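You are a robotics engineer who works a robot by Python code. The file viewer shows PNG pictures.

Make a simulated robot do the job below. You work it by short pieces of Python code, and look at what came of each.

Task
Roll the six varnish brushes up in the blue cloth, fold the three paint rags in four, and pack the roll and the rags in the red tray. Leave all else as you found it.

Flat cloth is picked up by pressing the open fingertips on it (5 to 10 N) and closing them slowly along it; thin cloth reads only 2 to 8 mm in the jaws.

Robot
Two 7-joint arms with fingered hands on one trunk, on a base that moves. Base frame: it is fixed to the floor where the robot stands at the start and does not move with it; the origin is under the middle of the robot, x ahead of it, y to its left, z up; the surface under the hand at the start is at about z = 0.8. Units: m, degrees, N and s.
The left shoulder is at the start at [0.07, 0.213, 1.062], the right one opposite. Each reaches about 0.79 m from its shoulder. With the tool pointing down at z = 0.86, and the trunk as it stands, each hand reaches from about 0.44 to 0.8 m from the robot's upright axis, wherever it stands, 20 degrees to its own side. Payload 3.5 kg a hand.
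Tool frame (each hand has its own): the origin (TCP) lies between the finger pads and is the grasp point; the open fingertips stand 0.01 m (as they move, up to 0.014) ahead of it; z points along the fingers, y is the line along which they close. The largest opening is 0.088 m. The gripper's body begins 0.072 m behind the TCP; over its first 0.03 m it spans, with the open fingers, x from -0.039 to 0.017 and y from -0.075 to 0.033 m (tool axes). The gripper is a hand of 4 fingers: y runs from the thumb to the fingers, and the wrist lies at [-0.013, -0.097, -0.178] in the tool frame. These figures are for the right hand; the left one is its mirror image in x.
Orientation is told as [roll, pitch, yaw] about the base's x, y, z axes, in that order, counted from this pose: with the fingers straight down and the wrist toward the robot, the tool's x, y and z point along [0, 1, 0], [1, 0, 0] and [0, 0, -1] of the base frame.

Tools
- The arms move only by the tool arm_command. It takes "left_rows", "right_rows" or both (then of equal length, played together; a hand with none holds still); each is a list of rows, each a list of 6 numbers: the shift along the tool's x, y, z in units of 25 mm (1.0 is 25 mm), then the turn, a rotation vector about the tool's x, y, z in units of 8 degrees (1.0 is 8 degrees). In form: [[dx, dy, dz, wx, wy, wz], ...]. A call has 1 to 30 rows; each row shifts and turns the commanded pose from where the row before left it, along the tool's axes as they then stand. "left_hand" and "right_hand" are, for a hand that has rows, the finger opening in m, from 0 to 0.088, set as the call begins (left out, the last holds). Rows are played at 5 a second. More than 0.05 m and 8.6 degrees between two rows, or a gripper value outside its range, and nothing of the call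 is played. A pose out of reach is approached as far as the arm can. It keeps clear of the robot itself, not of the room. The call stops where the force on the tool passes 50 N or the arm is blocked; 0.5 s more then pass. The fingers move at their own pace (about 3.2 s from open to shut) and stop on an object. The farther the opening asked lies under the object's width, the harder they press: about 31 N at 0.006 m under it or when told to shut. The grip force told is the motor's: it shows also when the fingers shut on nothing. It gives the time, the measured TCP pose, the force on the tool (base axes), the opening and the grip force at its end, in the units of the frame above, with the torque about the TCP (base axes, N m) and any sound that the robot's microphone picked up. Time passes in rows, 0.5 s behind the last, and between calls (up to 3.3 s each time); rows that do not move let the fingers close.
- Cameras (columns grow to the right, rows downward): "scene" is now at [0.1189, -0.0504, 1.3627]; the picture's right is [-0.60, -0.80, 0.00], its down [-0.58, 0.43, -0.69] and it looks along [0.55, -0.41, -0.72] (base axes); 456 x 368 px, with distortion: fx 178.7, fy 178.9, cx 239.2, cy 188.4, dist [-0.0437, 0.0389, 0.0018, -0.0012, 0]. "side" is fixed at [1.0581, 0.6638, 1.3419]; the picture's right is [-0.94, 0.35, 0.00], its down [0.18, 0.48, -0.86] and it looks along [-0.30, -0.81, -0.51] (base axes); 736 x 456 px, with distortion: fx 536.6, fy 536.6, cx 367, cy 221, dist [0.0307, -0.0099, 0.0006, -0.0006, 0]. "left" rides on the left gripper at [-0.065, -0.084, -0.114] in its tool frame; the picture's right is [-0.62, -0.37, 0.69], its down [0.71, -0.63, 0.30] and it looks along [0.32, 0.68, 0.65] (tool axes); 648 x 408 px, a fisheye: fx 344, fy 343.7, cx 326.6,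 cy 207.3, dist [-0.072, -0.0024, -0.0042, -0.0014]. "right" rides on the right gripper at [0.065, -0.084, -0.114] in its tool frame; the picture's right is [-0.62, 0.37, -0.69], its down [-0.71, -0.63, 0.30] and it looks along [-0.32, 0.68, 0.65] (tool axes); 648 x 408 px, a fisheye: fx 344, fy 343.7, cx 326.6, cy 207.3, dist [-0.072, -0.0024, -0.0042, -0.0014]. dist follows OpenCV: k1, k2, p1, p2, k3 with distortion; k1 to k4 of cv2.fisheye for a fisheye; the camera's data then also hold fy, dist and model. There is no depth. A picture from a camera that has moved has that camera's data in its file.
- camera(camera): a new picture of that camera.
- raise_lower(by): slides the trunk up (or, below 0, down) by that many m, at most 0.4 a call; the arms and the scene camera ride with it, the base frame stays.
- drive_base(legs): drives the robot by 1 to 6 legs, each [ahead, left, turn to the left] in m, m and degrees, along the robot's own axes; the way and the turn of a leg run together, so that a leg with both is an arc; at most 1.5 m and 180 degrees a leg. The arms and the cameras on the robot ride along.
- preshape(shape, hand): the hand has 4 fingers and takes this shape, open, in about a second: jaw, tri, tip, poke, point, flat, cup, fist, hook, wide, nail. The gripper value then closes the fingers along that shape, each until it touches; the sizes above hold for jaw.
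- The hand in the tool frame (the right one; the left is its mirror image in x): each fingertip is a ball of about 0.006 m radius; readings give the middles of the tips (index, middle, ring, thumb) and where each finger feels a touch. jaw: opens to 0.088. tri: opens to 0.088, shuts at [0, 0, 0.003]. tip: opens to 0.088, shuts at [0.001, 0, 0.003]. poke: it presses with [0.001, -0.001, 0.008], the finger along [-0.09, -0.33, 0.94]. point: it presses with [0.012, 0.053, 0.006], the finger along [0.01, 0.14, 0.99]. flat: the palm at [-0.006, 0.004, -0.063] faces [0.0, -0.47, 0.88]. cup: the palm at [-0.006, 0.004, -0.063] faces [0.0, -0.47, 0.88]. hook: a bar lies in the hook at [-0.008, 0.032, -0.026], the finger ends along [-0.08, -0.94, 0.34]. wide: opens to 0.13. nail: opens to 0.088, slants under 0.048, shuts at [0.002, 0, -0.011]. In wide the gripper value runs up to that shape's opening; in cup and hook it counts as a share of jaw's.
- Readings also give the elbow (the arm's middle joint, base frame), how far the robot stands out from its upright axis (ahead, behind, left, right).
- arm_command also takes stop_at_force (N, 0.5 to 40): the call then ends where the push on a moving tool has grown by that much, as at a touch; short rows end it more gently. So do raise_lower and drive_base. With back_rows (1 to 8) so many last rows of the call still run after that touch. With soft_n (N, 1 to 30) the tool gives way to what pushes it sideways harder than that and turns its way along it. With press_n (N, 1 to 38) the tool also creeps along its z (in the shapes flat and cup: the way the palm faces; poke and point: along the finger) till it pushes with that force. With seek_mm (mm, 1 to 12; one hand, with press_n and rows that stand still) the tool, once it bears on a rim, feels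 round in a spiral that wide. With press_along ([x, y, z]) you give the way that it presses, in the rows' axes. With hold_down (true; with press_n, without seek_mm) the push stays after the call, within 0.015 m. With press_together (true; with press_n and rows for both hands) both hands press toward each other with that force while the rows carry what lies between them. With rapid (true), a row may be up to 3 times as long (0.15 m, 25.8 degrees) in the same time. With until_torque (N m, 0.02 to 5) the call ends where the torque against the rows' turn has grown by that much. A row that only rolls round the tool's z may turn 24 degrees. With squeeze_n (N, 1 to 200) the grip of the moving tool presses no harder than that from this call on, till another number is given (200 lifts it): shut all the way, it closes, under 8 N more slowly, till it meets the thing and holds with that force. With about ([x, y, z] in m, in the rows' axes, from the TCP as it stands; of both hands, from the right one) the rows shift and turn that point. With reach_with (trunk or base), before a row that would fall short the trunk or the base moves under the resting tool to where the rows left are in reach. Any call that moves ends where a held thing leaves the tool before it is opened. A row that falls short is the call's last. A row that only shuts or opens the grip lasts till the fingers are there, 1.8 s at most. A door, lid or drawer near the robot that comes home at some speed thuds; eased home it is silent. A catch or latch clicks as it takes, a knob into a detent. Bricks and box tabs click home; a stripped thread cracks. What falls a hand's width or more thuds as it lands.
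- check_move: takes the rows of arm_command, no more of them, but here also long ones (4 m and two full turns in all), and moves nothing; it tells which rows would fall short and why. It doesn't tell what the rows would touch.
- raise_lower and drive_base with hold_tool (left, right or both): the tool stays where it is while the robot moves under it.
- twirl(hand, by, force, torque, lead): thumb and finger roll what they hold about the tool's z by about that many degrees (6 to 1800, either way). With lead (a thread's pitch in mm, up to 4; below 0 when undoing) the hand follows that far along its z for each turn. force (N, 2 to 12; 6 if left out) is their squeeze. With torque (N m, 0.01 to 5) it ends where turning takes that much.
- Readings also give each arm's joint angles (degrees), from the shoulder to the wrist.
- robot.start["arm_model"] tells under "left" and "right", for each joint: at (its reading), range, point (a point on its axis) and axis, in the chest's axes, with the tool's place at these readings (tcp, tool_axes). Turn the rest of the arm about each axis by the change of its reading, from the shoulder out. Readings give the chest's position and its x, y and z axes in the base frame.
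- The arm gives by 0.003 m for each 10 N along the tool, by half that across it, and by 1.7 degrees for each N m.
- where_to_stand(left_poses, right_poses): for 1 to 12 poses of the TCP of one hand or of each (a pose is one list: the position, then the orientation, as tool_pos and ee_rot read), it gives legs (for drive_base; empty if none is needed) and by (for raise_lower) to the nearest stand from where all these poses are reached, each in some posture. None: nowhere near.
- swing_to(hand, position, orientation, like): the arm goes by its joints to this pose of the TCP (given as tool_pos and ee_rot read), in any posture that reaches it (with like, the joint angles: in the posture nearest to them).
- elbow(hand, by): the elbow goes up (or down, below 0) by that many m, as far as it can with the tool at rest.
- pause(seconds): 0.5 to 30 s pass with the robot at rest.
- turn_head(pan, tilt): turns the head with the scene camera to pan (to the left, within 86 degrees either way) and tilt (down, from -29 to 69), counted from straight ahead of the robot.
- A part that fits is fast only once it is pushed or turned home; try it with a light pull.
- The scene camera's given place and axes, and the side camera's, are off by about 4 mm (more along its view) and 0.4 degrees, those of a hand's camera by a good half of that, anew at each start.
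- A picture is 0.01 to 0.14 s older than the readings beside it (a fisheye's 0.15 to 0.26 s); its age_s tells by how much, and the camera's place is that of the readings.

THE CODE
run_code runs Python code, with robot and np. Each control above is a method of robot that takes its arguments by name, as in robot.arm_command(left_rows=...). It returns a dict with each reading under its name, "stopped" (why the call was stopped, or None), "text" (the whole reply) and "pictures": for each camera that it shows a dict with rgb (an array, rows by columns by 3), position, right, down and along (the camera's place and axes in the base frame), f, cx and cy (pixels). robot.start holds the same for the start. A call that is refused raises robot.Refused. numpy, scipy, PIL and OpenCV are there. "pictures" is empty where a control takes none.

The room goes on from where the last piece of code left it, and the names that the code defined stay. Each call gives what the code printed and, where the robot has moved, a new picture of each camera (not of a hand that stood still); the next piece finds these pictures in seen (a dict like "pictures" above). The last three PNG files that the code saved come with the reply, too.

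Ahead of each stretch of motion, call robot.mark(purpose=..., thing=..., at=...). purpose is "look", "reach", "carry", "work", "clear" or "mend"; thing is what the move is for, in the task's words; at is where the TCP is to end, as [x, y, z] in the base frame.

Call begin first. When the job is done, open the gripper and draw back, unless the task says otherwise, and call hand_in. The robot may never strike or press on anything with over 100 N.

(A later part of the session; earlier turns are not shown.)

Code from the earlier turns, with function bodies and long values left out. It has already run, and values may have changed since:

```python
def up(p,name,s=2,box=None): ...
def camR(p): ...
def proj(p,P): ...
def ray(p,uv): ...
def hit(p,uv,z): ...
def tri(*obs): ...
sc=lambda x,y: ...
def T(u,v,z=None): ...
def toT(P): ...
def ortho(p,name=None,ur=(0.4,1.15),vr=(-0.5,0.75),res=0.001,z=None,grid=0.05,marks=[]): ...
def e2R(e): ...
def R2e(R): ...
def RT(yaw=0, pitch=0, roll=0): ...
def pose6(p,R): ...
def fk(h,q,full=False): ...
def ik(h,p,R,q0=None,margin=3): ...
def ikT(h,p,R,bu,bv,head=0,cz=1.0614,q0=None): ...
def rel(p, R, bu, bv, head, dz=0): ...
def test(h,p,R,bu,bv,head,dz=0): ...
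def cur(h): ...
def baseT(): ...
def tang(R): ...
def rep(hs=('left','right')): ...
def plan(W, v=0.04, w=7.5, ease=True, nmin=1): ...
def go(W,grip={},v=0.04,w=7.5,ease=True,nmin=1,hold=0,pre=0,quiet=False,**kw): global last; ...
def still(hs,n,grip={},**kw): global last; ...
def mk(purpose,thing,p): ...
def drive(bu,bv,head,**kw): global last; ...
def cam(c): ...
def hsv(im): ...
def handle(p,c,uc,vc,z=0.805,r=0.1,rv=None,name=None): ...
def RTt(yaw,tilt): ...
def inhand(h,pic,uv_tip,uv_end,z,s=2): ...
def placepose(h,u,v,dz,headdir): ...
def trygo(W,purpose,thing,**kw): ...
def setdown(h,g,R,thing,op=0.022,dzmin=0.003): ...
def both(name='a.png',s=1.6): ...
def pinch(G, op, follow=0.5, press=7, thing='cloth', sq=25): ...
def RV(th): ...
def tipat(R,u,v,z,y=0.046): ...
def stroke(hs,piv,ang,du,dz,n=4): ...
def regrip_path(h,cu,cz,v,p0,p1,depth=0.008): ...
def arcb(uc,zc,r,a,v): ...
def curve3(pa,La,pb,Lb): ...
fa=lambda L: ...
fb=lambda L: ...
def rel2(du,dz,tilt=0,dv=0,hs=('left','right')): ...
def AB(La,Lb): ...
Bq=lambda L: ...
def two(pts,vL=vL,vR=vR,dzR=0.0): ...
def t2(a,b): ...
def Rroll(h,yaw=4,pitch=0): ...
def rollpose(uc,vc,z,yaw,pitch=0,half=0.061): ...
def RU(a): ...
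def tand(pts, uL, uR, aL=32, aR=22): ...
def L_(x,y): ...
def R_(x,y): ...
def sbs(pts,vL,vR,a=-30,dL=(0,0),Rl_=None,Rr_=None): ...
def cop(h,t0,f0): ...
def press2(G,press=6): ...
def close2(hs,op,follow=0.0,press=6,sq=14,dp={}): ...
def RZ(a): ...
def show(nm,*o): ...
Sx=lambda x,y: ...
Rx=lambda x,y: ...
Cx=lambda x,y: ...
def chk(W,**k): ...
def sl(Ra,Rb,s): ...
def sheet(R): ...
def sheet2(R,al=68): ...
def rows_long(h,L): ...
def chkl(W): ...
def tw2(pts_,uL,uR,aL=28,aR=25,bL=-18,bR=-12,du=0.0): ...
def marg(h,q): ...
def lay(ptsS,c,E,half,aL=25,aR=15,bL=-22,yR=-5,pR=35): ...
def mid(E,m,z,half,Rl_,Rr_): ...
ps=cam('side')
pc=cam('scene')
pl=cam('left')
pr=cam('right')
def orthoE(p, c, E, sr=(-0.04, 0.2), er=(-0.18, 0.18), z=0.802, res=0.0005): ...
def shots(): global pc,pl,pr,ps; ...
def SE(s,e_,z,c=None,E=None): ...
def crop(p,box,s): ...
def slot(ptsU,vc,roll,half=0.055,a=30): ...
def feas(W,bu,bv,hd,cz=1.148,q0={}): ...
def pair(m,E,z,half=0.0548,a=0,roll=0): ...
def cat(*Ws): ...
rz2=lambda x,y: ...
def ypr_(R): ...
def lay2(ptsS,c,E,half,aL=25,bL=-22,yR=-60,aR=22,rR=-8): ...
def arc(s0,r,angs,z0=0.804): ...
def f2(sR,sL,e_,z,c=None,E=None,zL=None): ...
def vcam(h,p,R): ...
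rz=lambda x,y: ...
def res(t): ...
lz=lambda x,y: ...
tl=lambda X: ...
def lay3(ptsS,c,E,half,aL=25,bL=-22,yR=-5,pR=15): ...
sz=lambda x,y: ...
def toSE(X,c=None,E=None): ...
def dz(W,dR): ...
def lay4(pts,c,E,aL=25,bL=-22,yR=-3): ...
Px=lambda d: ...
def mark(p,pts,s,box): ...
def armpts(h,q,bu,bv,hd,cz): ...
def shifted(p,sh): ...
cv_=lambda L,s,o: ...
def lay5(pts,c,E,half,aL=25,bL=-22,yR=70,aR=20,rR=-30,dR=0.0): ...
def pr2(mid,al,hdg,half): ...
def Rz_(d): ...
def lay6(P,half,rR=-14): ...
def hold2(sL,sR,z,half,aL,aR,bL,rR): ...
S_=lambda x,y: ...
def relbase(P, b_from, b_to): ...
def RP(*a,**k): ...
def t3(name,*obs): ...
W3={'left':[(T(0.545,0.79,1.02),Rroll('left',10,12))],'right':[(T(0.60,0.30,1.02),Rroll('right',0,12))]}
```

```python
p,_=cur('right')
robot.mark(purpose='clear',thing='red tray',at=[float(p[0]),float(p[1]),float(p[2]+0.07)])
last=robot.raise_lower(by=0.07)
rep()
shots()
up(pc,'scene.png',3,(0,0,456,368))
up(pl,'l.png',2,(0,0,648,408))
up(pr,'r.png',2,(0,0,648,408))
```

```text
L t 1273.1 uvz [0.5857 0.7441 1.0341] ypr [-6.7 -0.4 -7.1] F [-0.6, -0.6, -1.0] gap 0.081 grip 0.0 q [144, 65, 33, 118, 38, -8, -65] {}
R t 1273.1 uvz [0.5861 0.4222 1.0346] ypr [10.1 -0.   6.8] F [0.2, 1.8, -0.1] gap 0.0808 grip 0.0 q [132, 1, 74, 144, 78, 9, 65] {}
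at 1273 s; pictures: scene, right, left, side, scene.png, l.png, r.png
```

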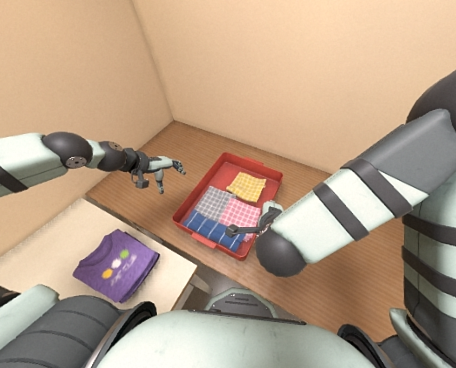

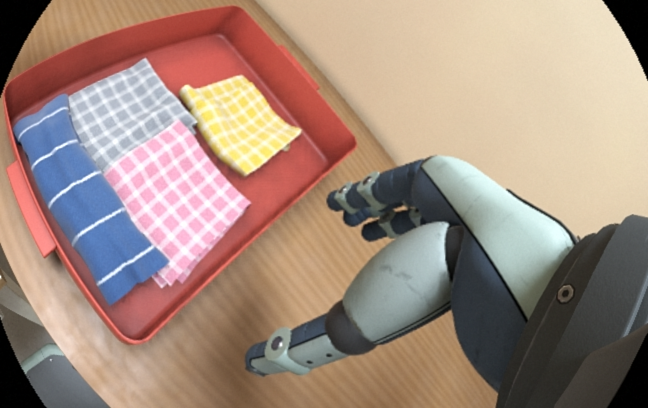

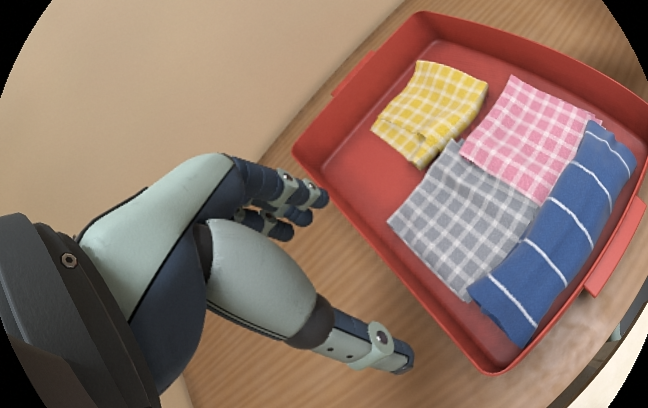

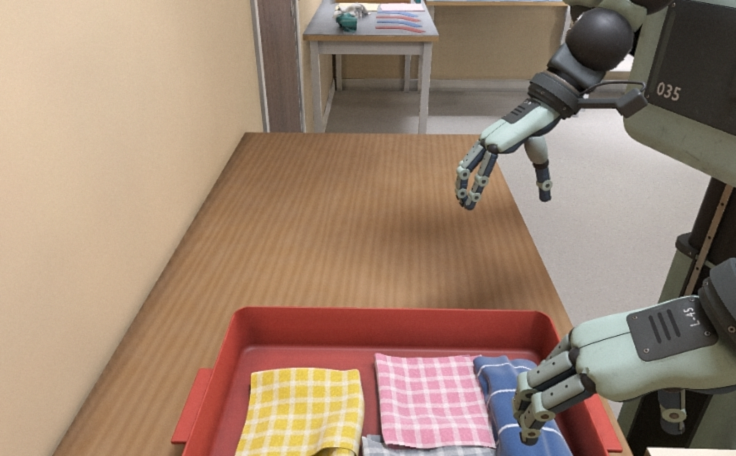

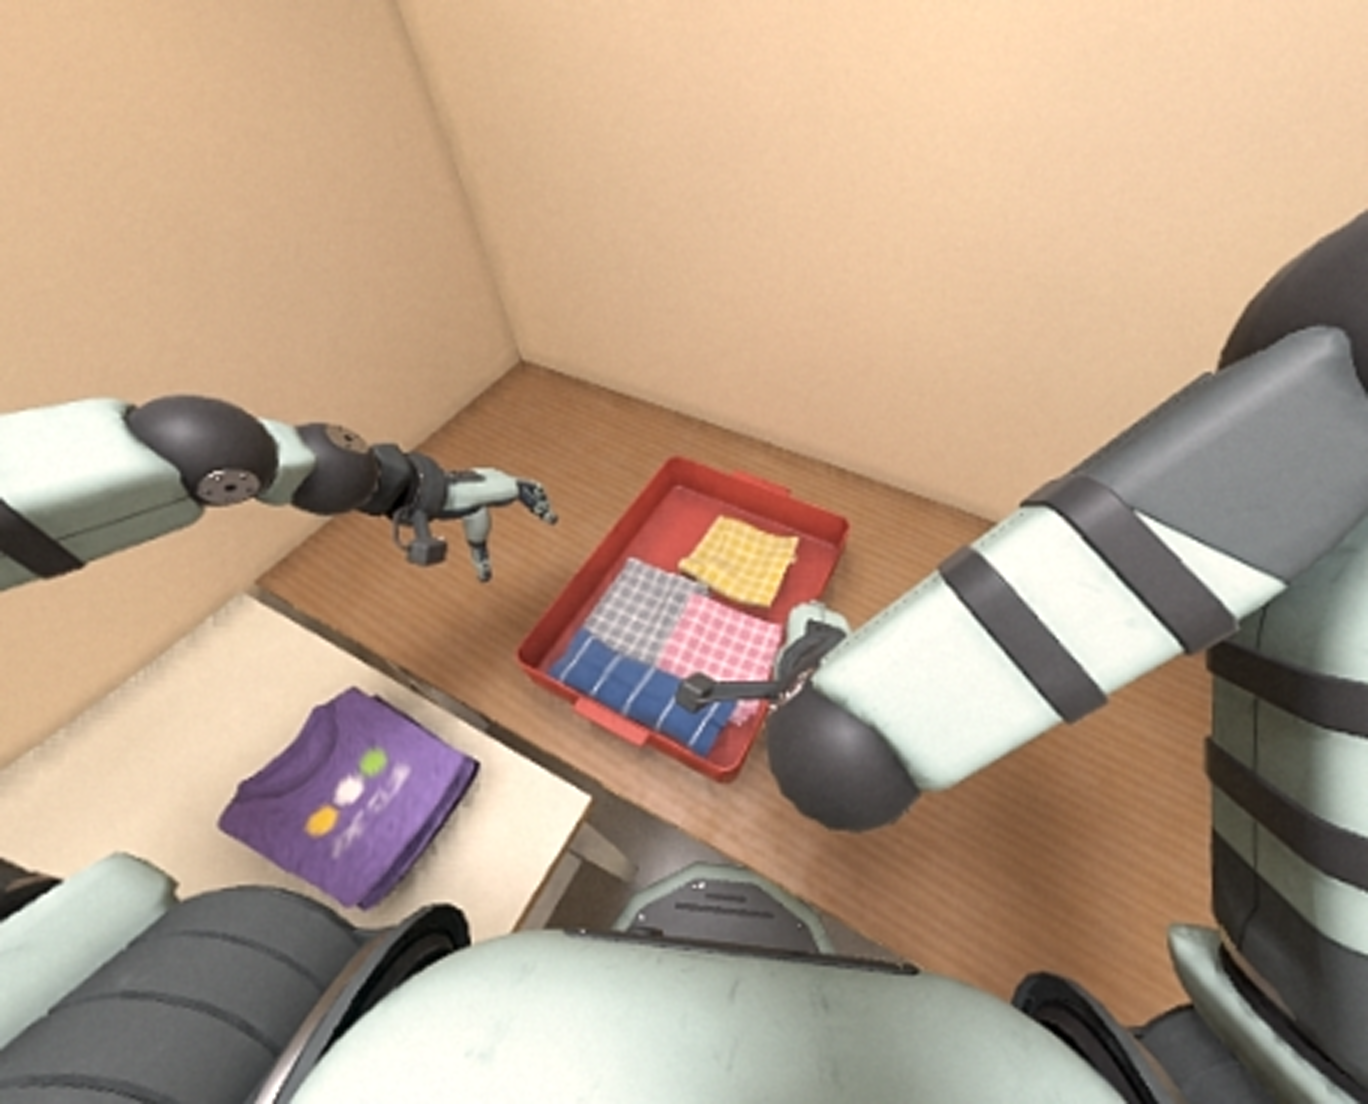

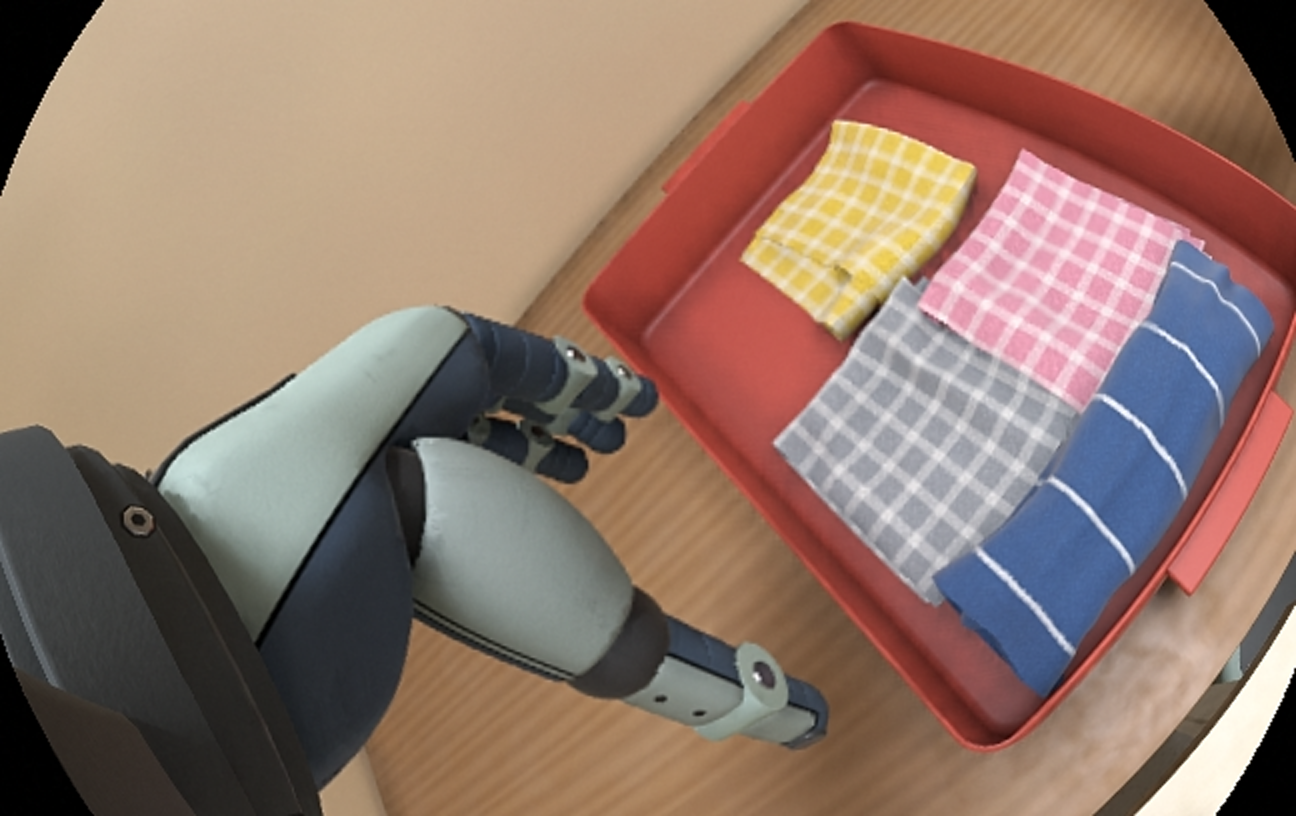

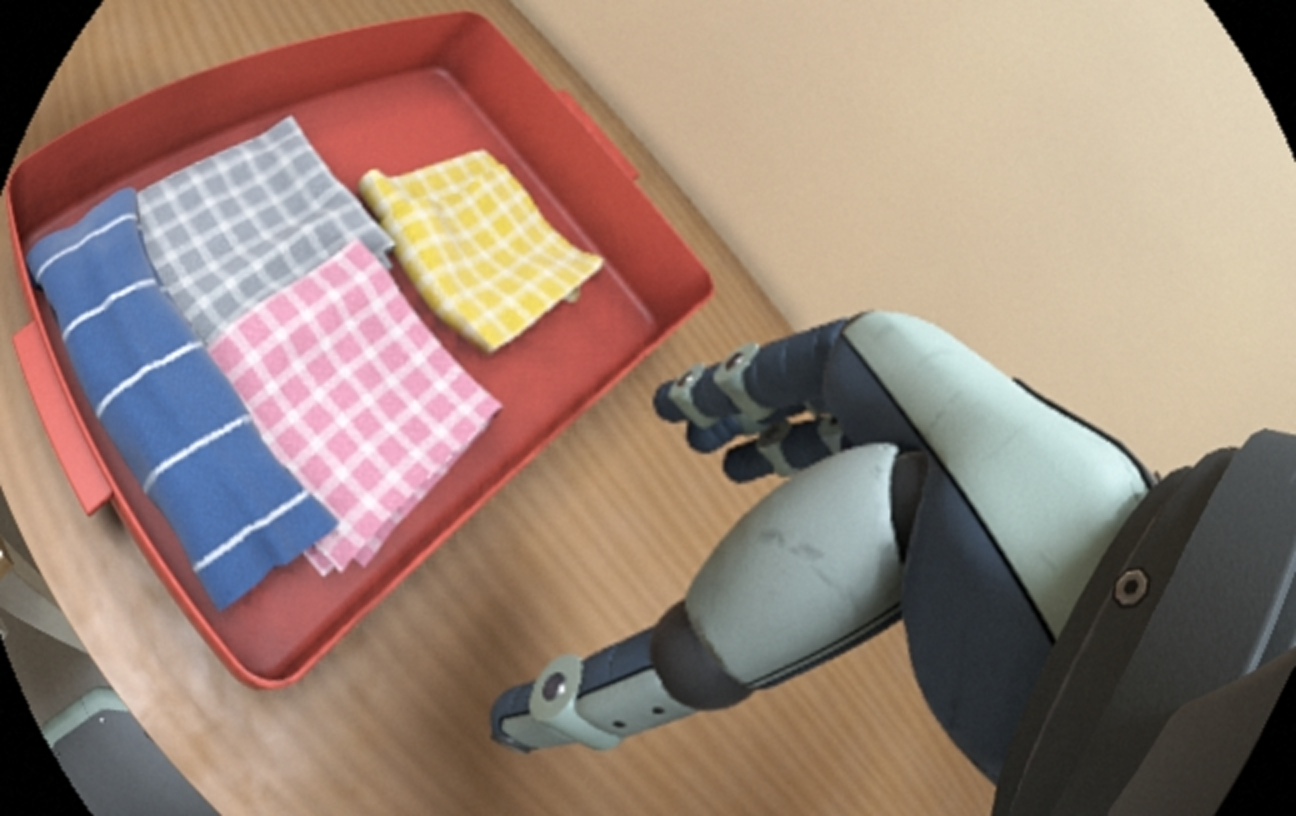

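Request:
hand_in()

```text
Handed in.
```

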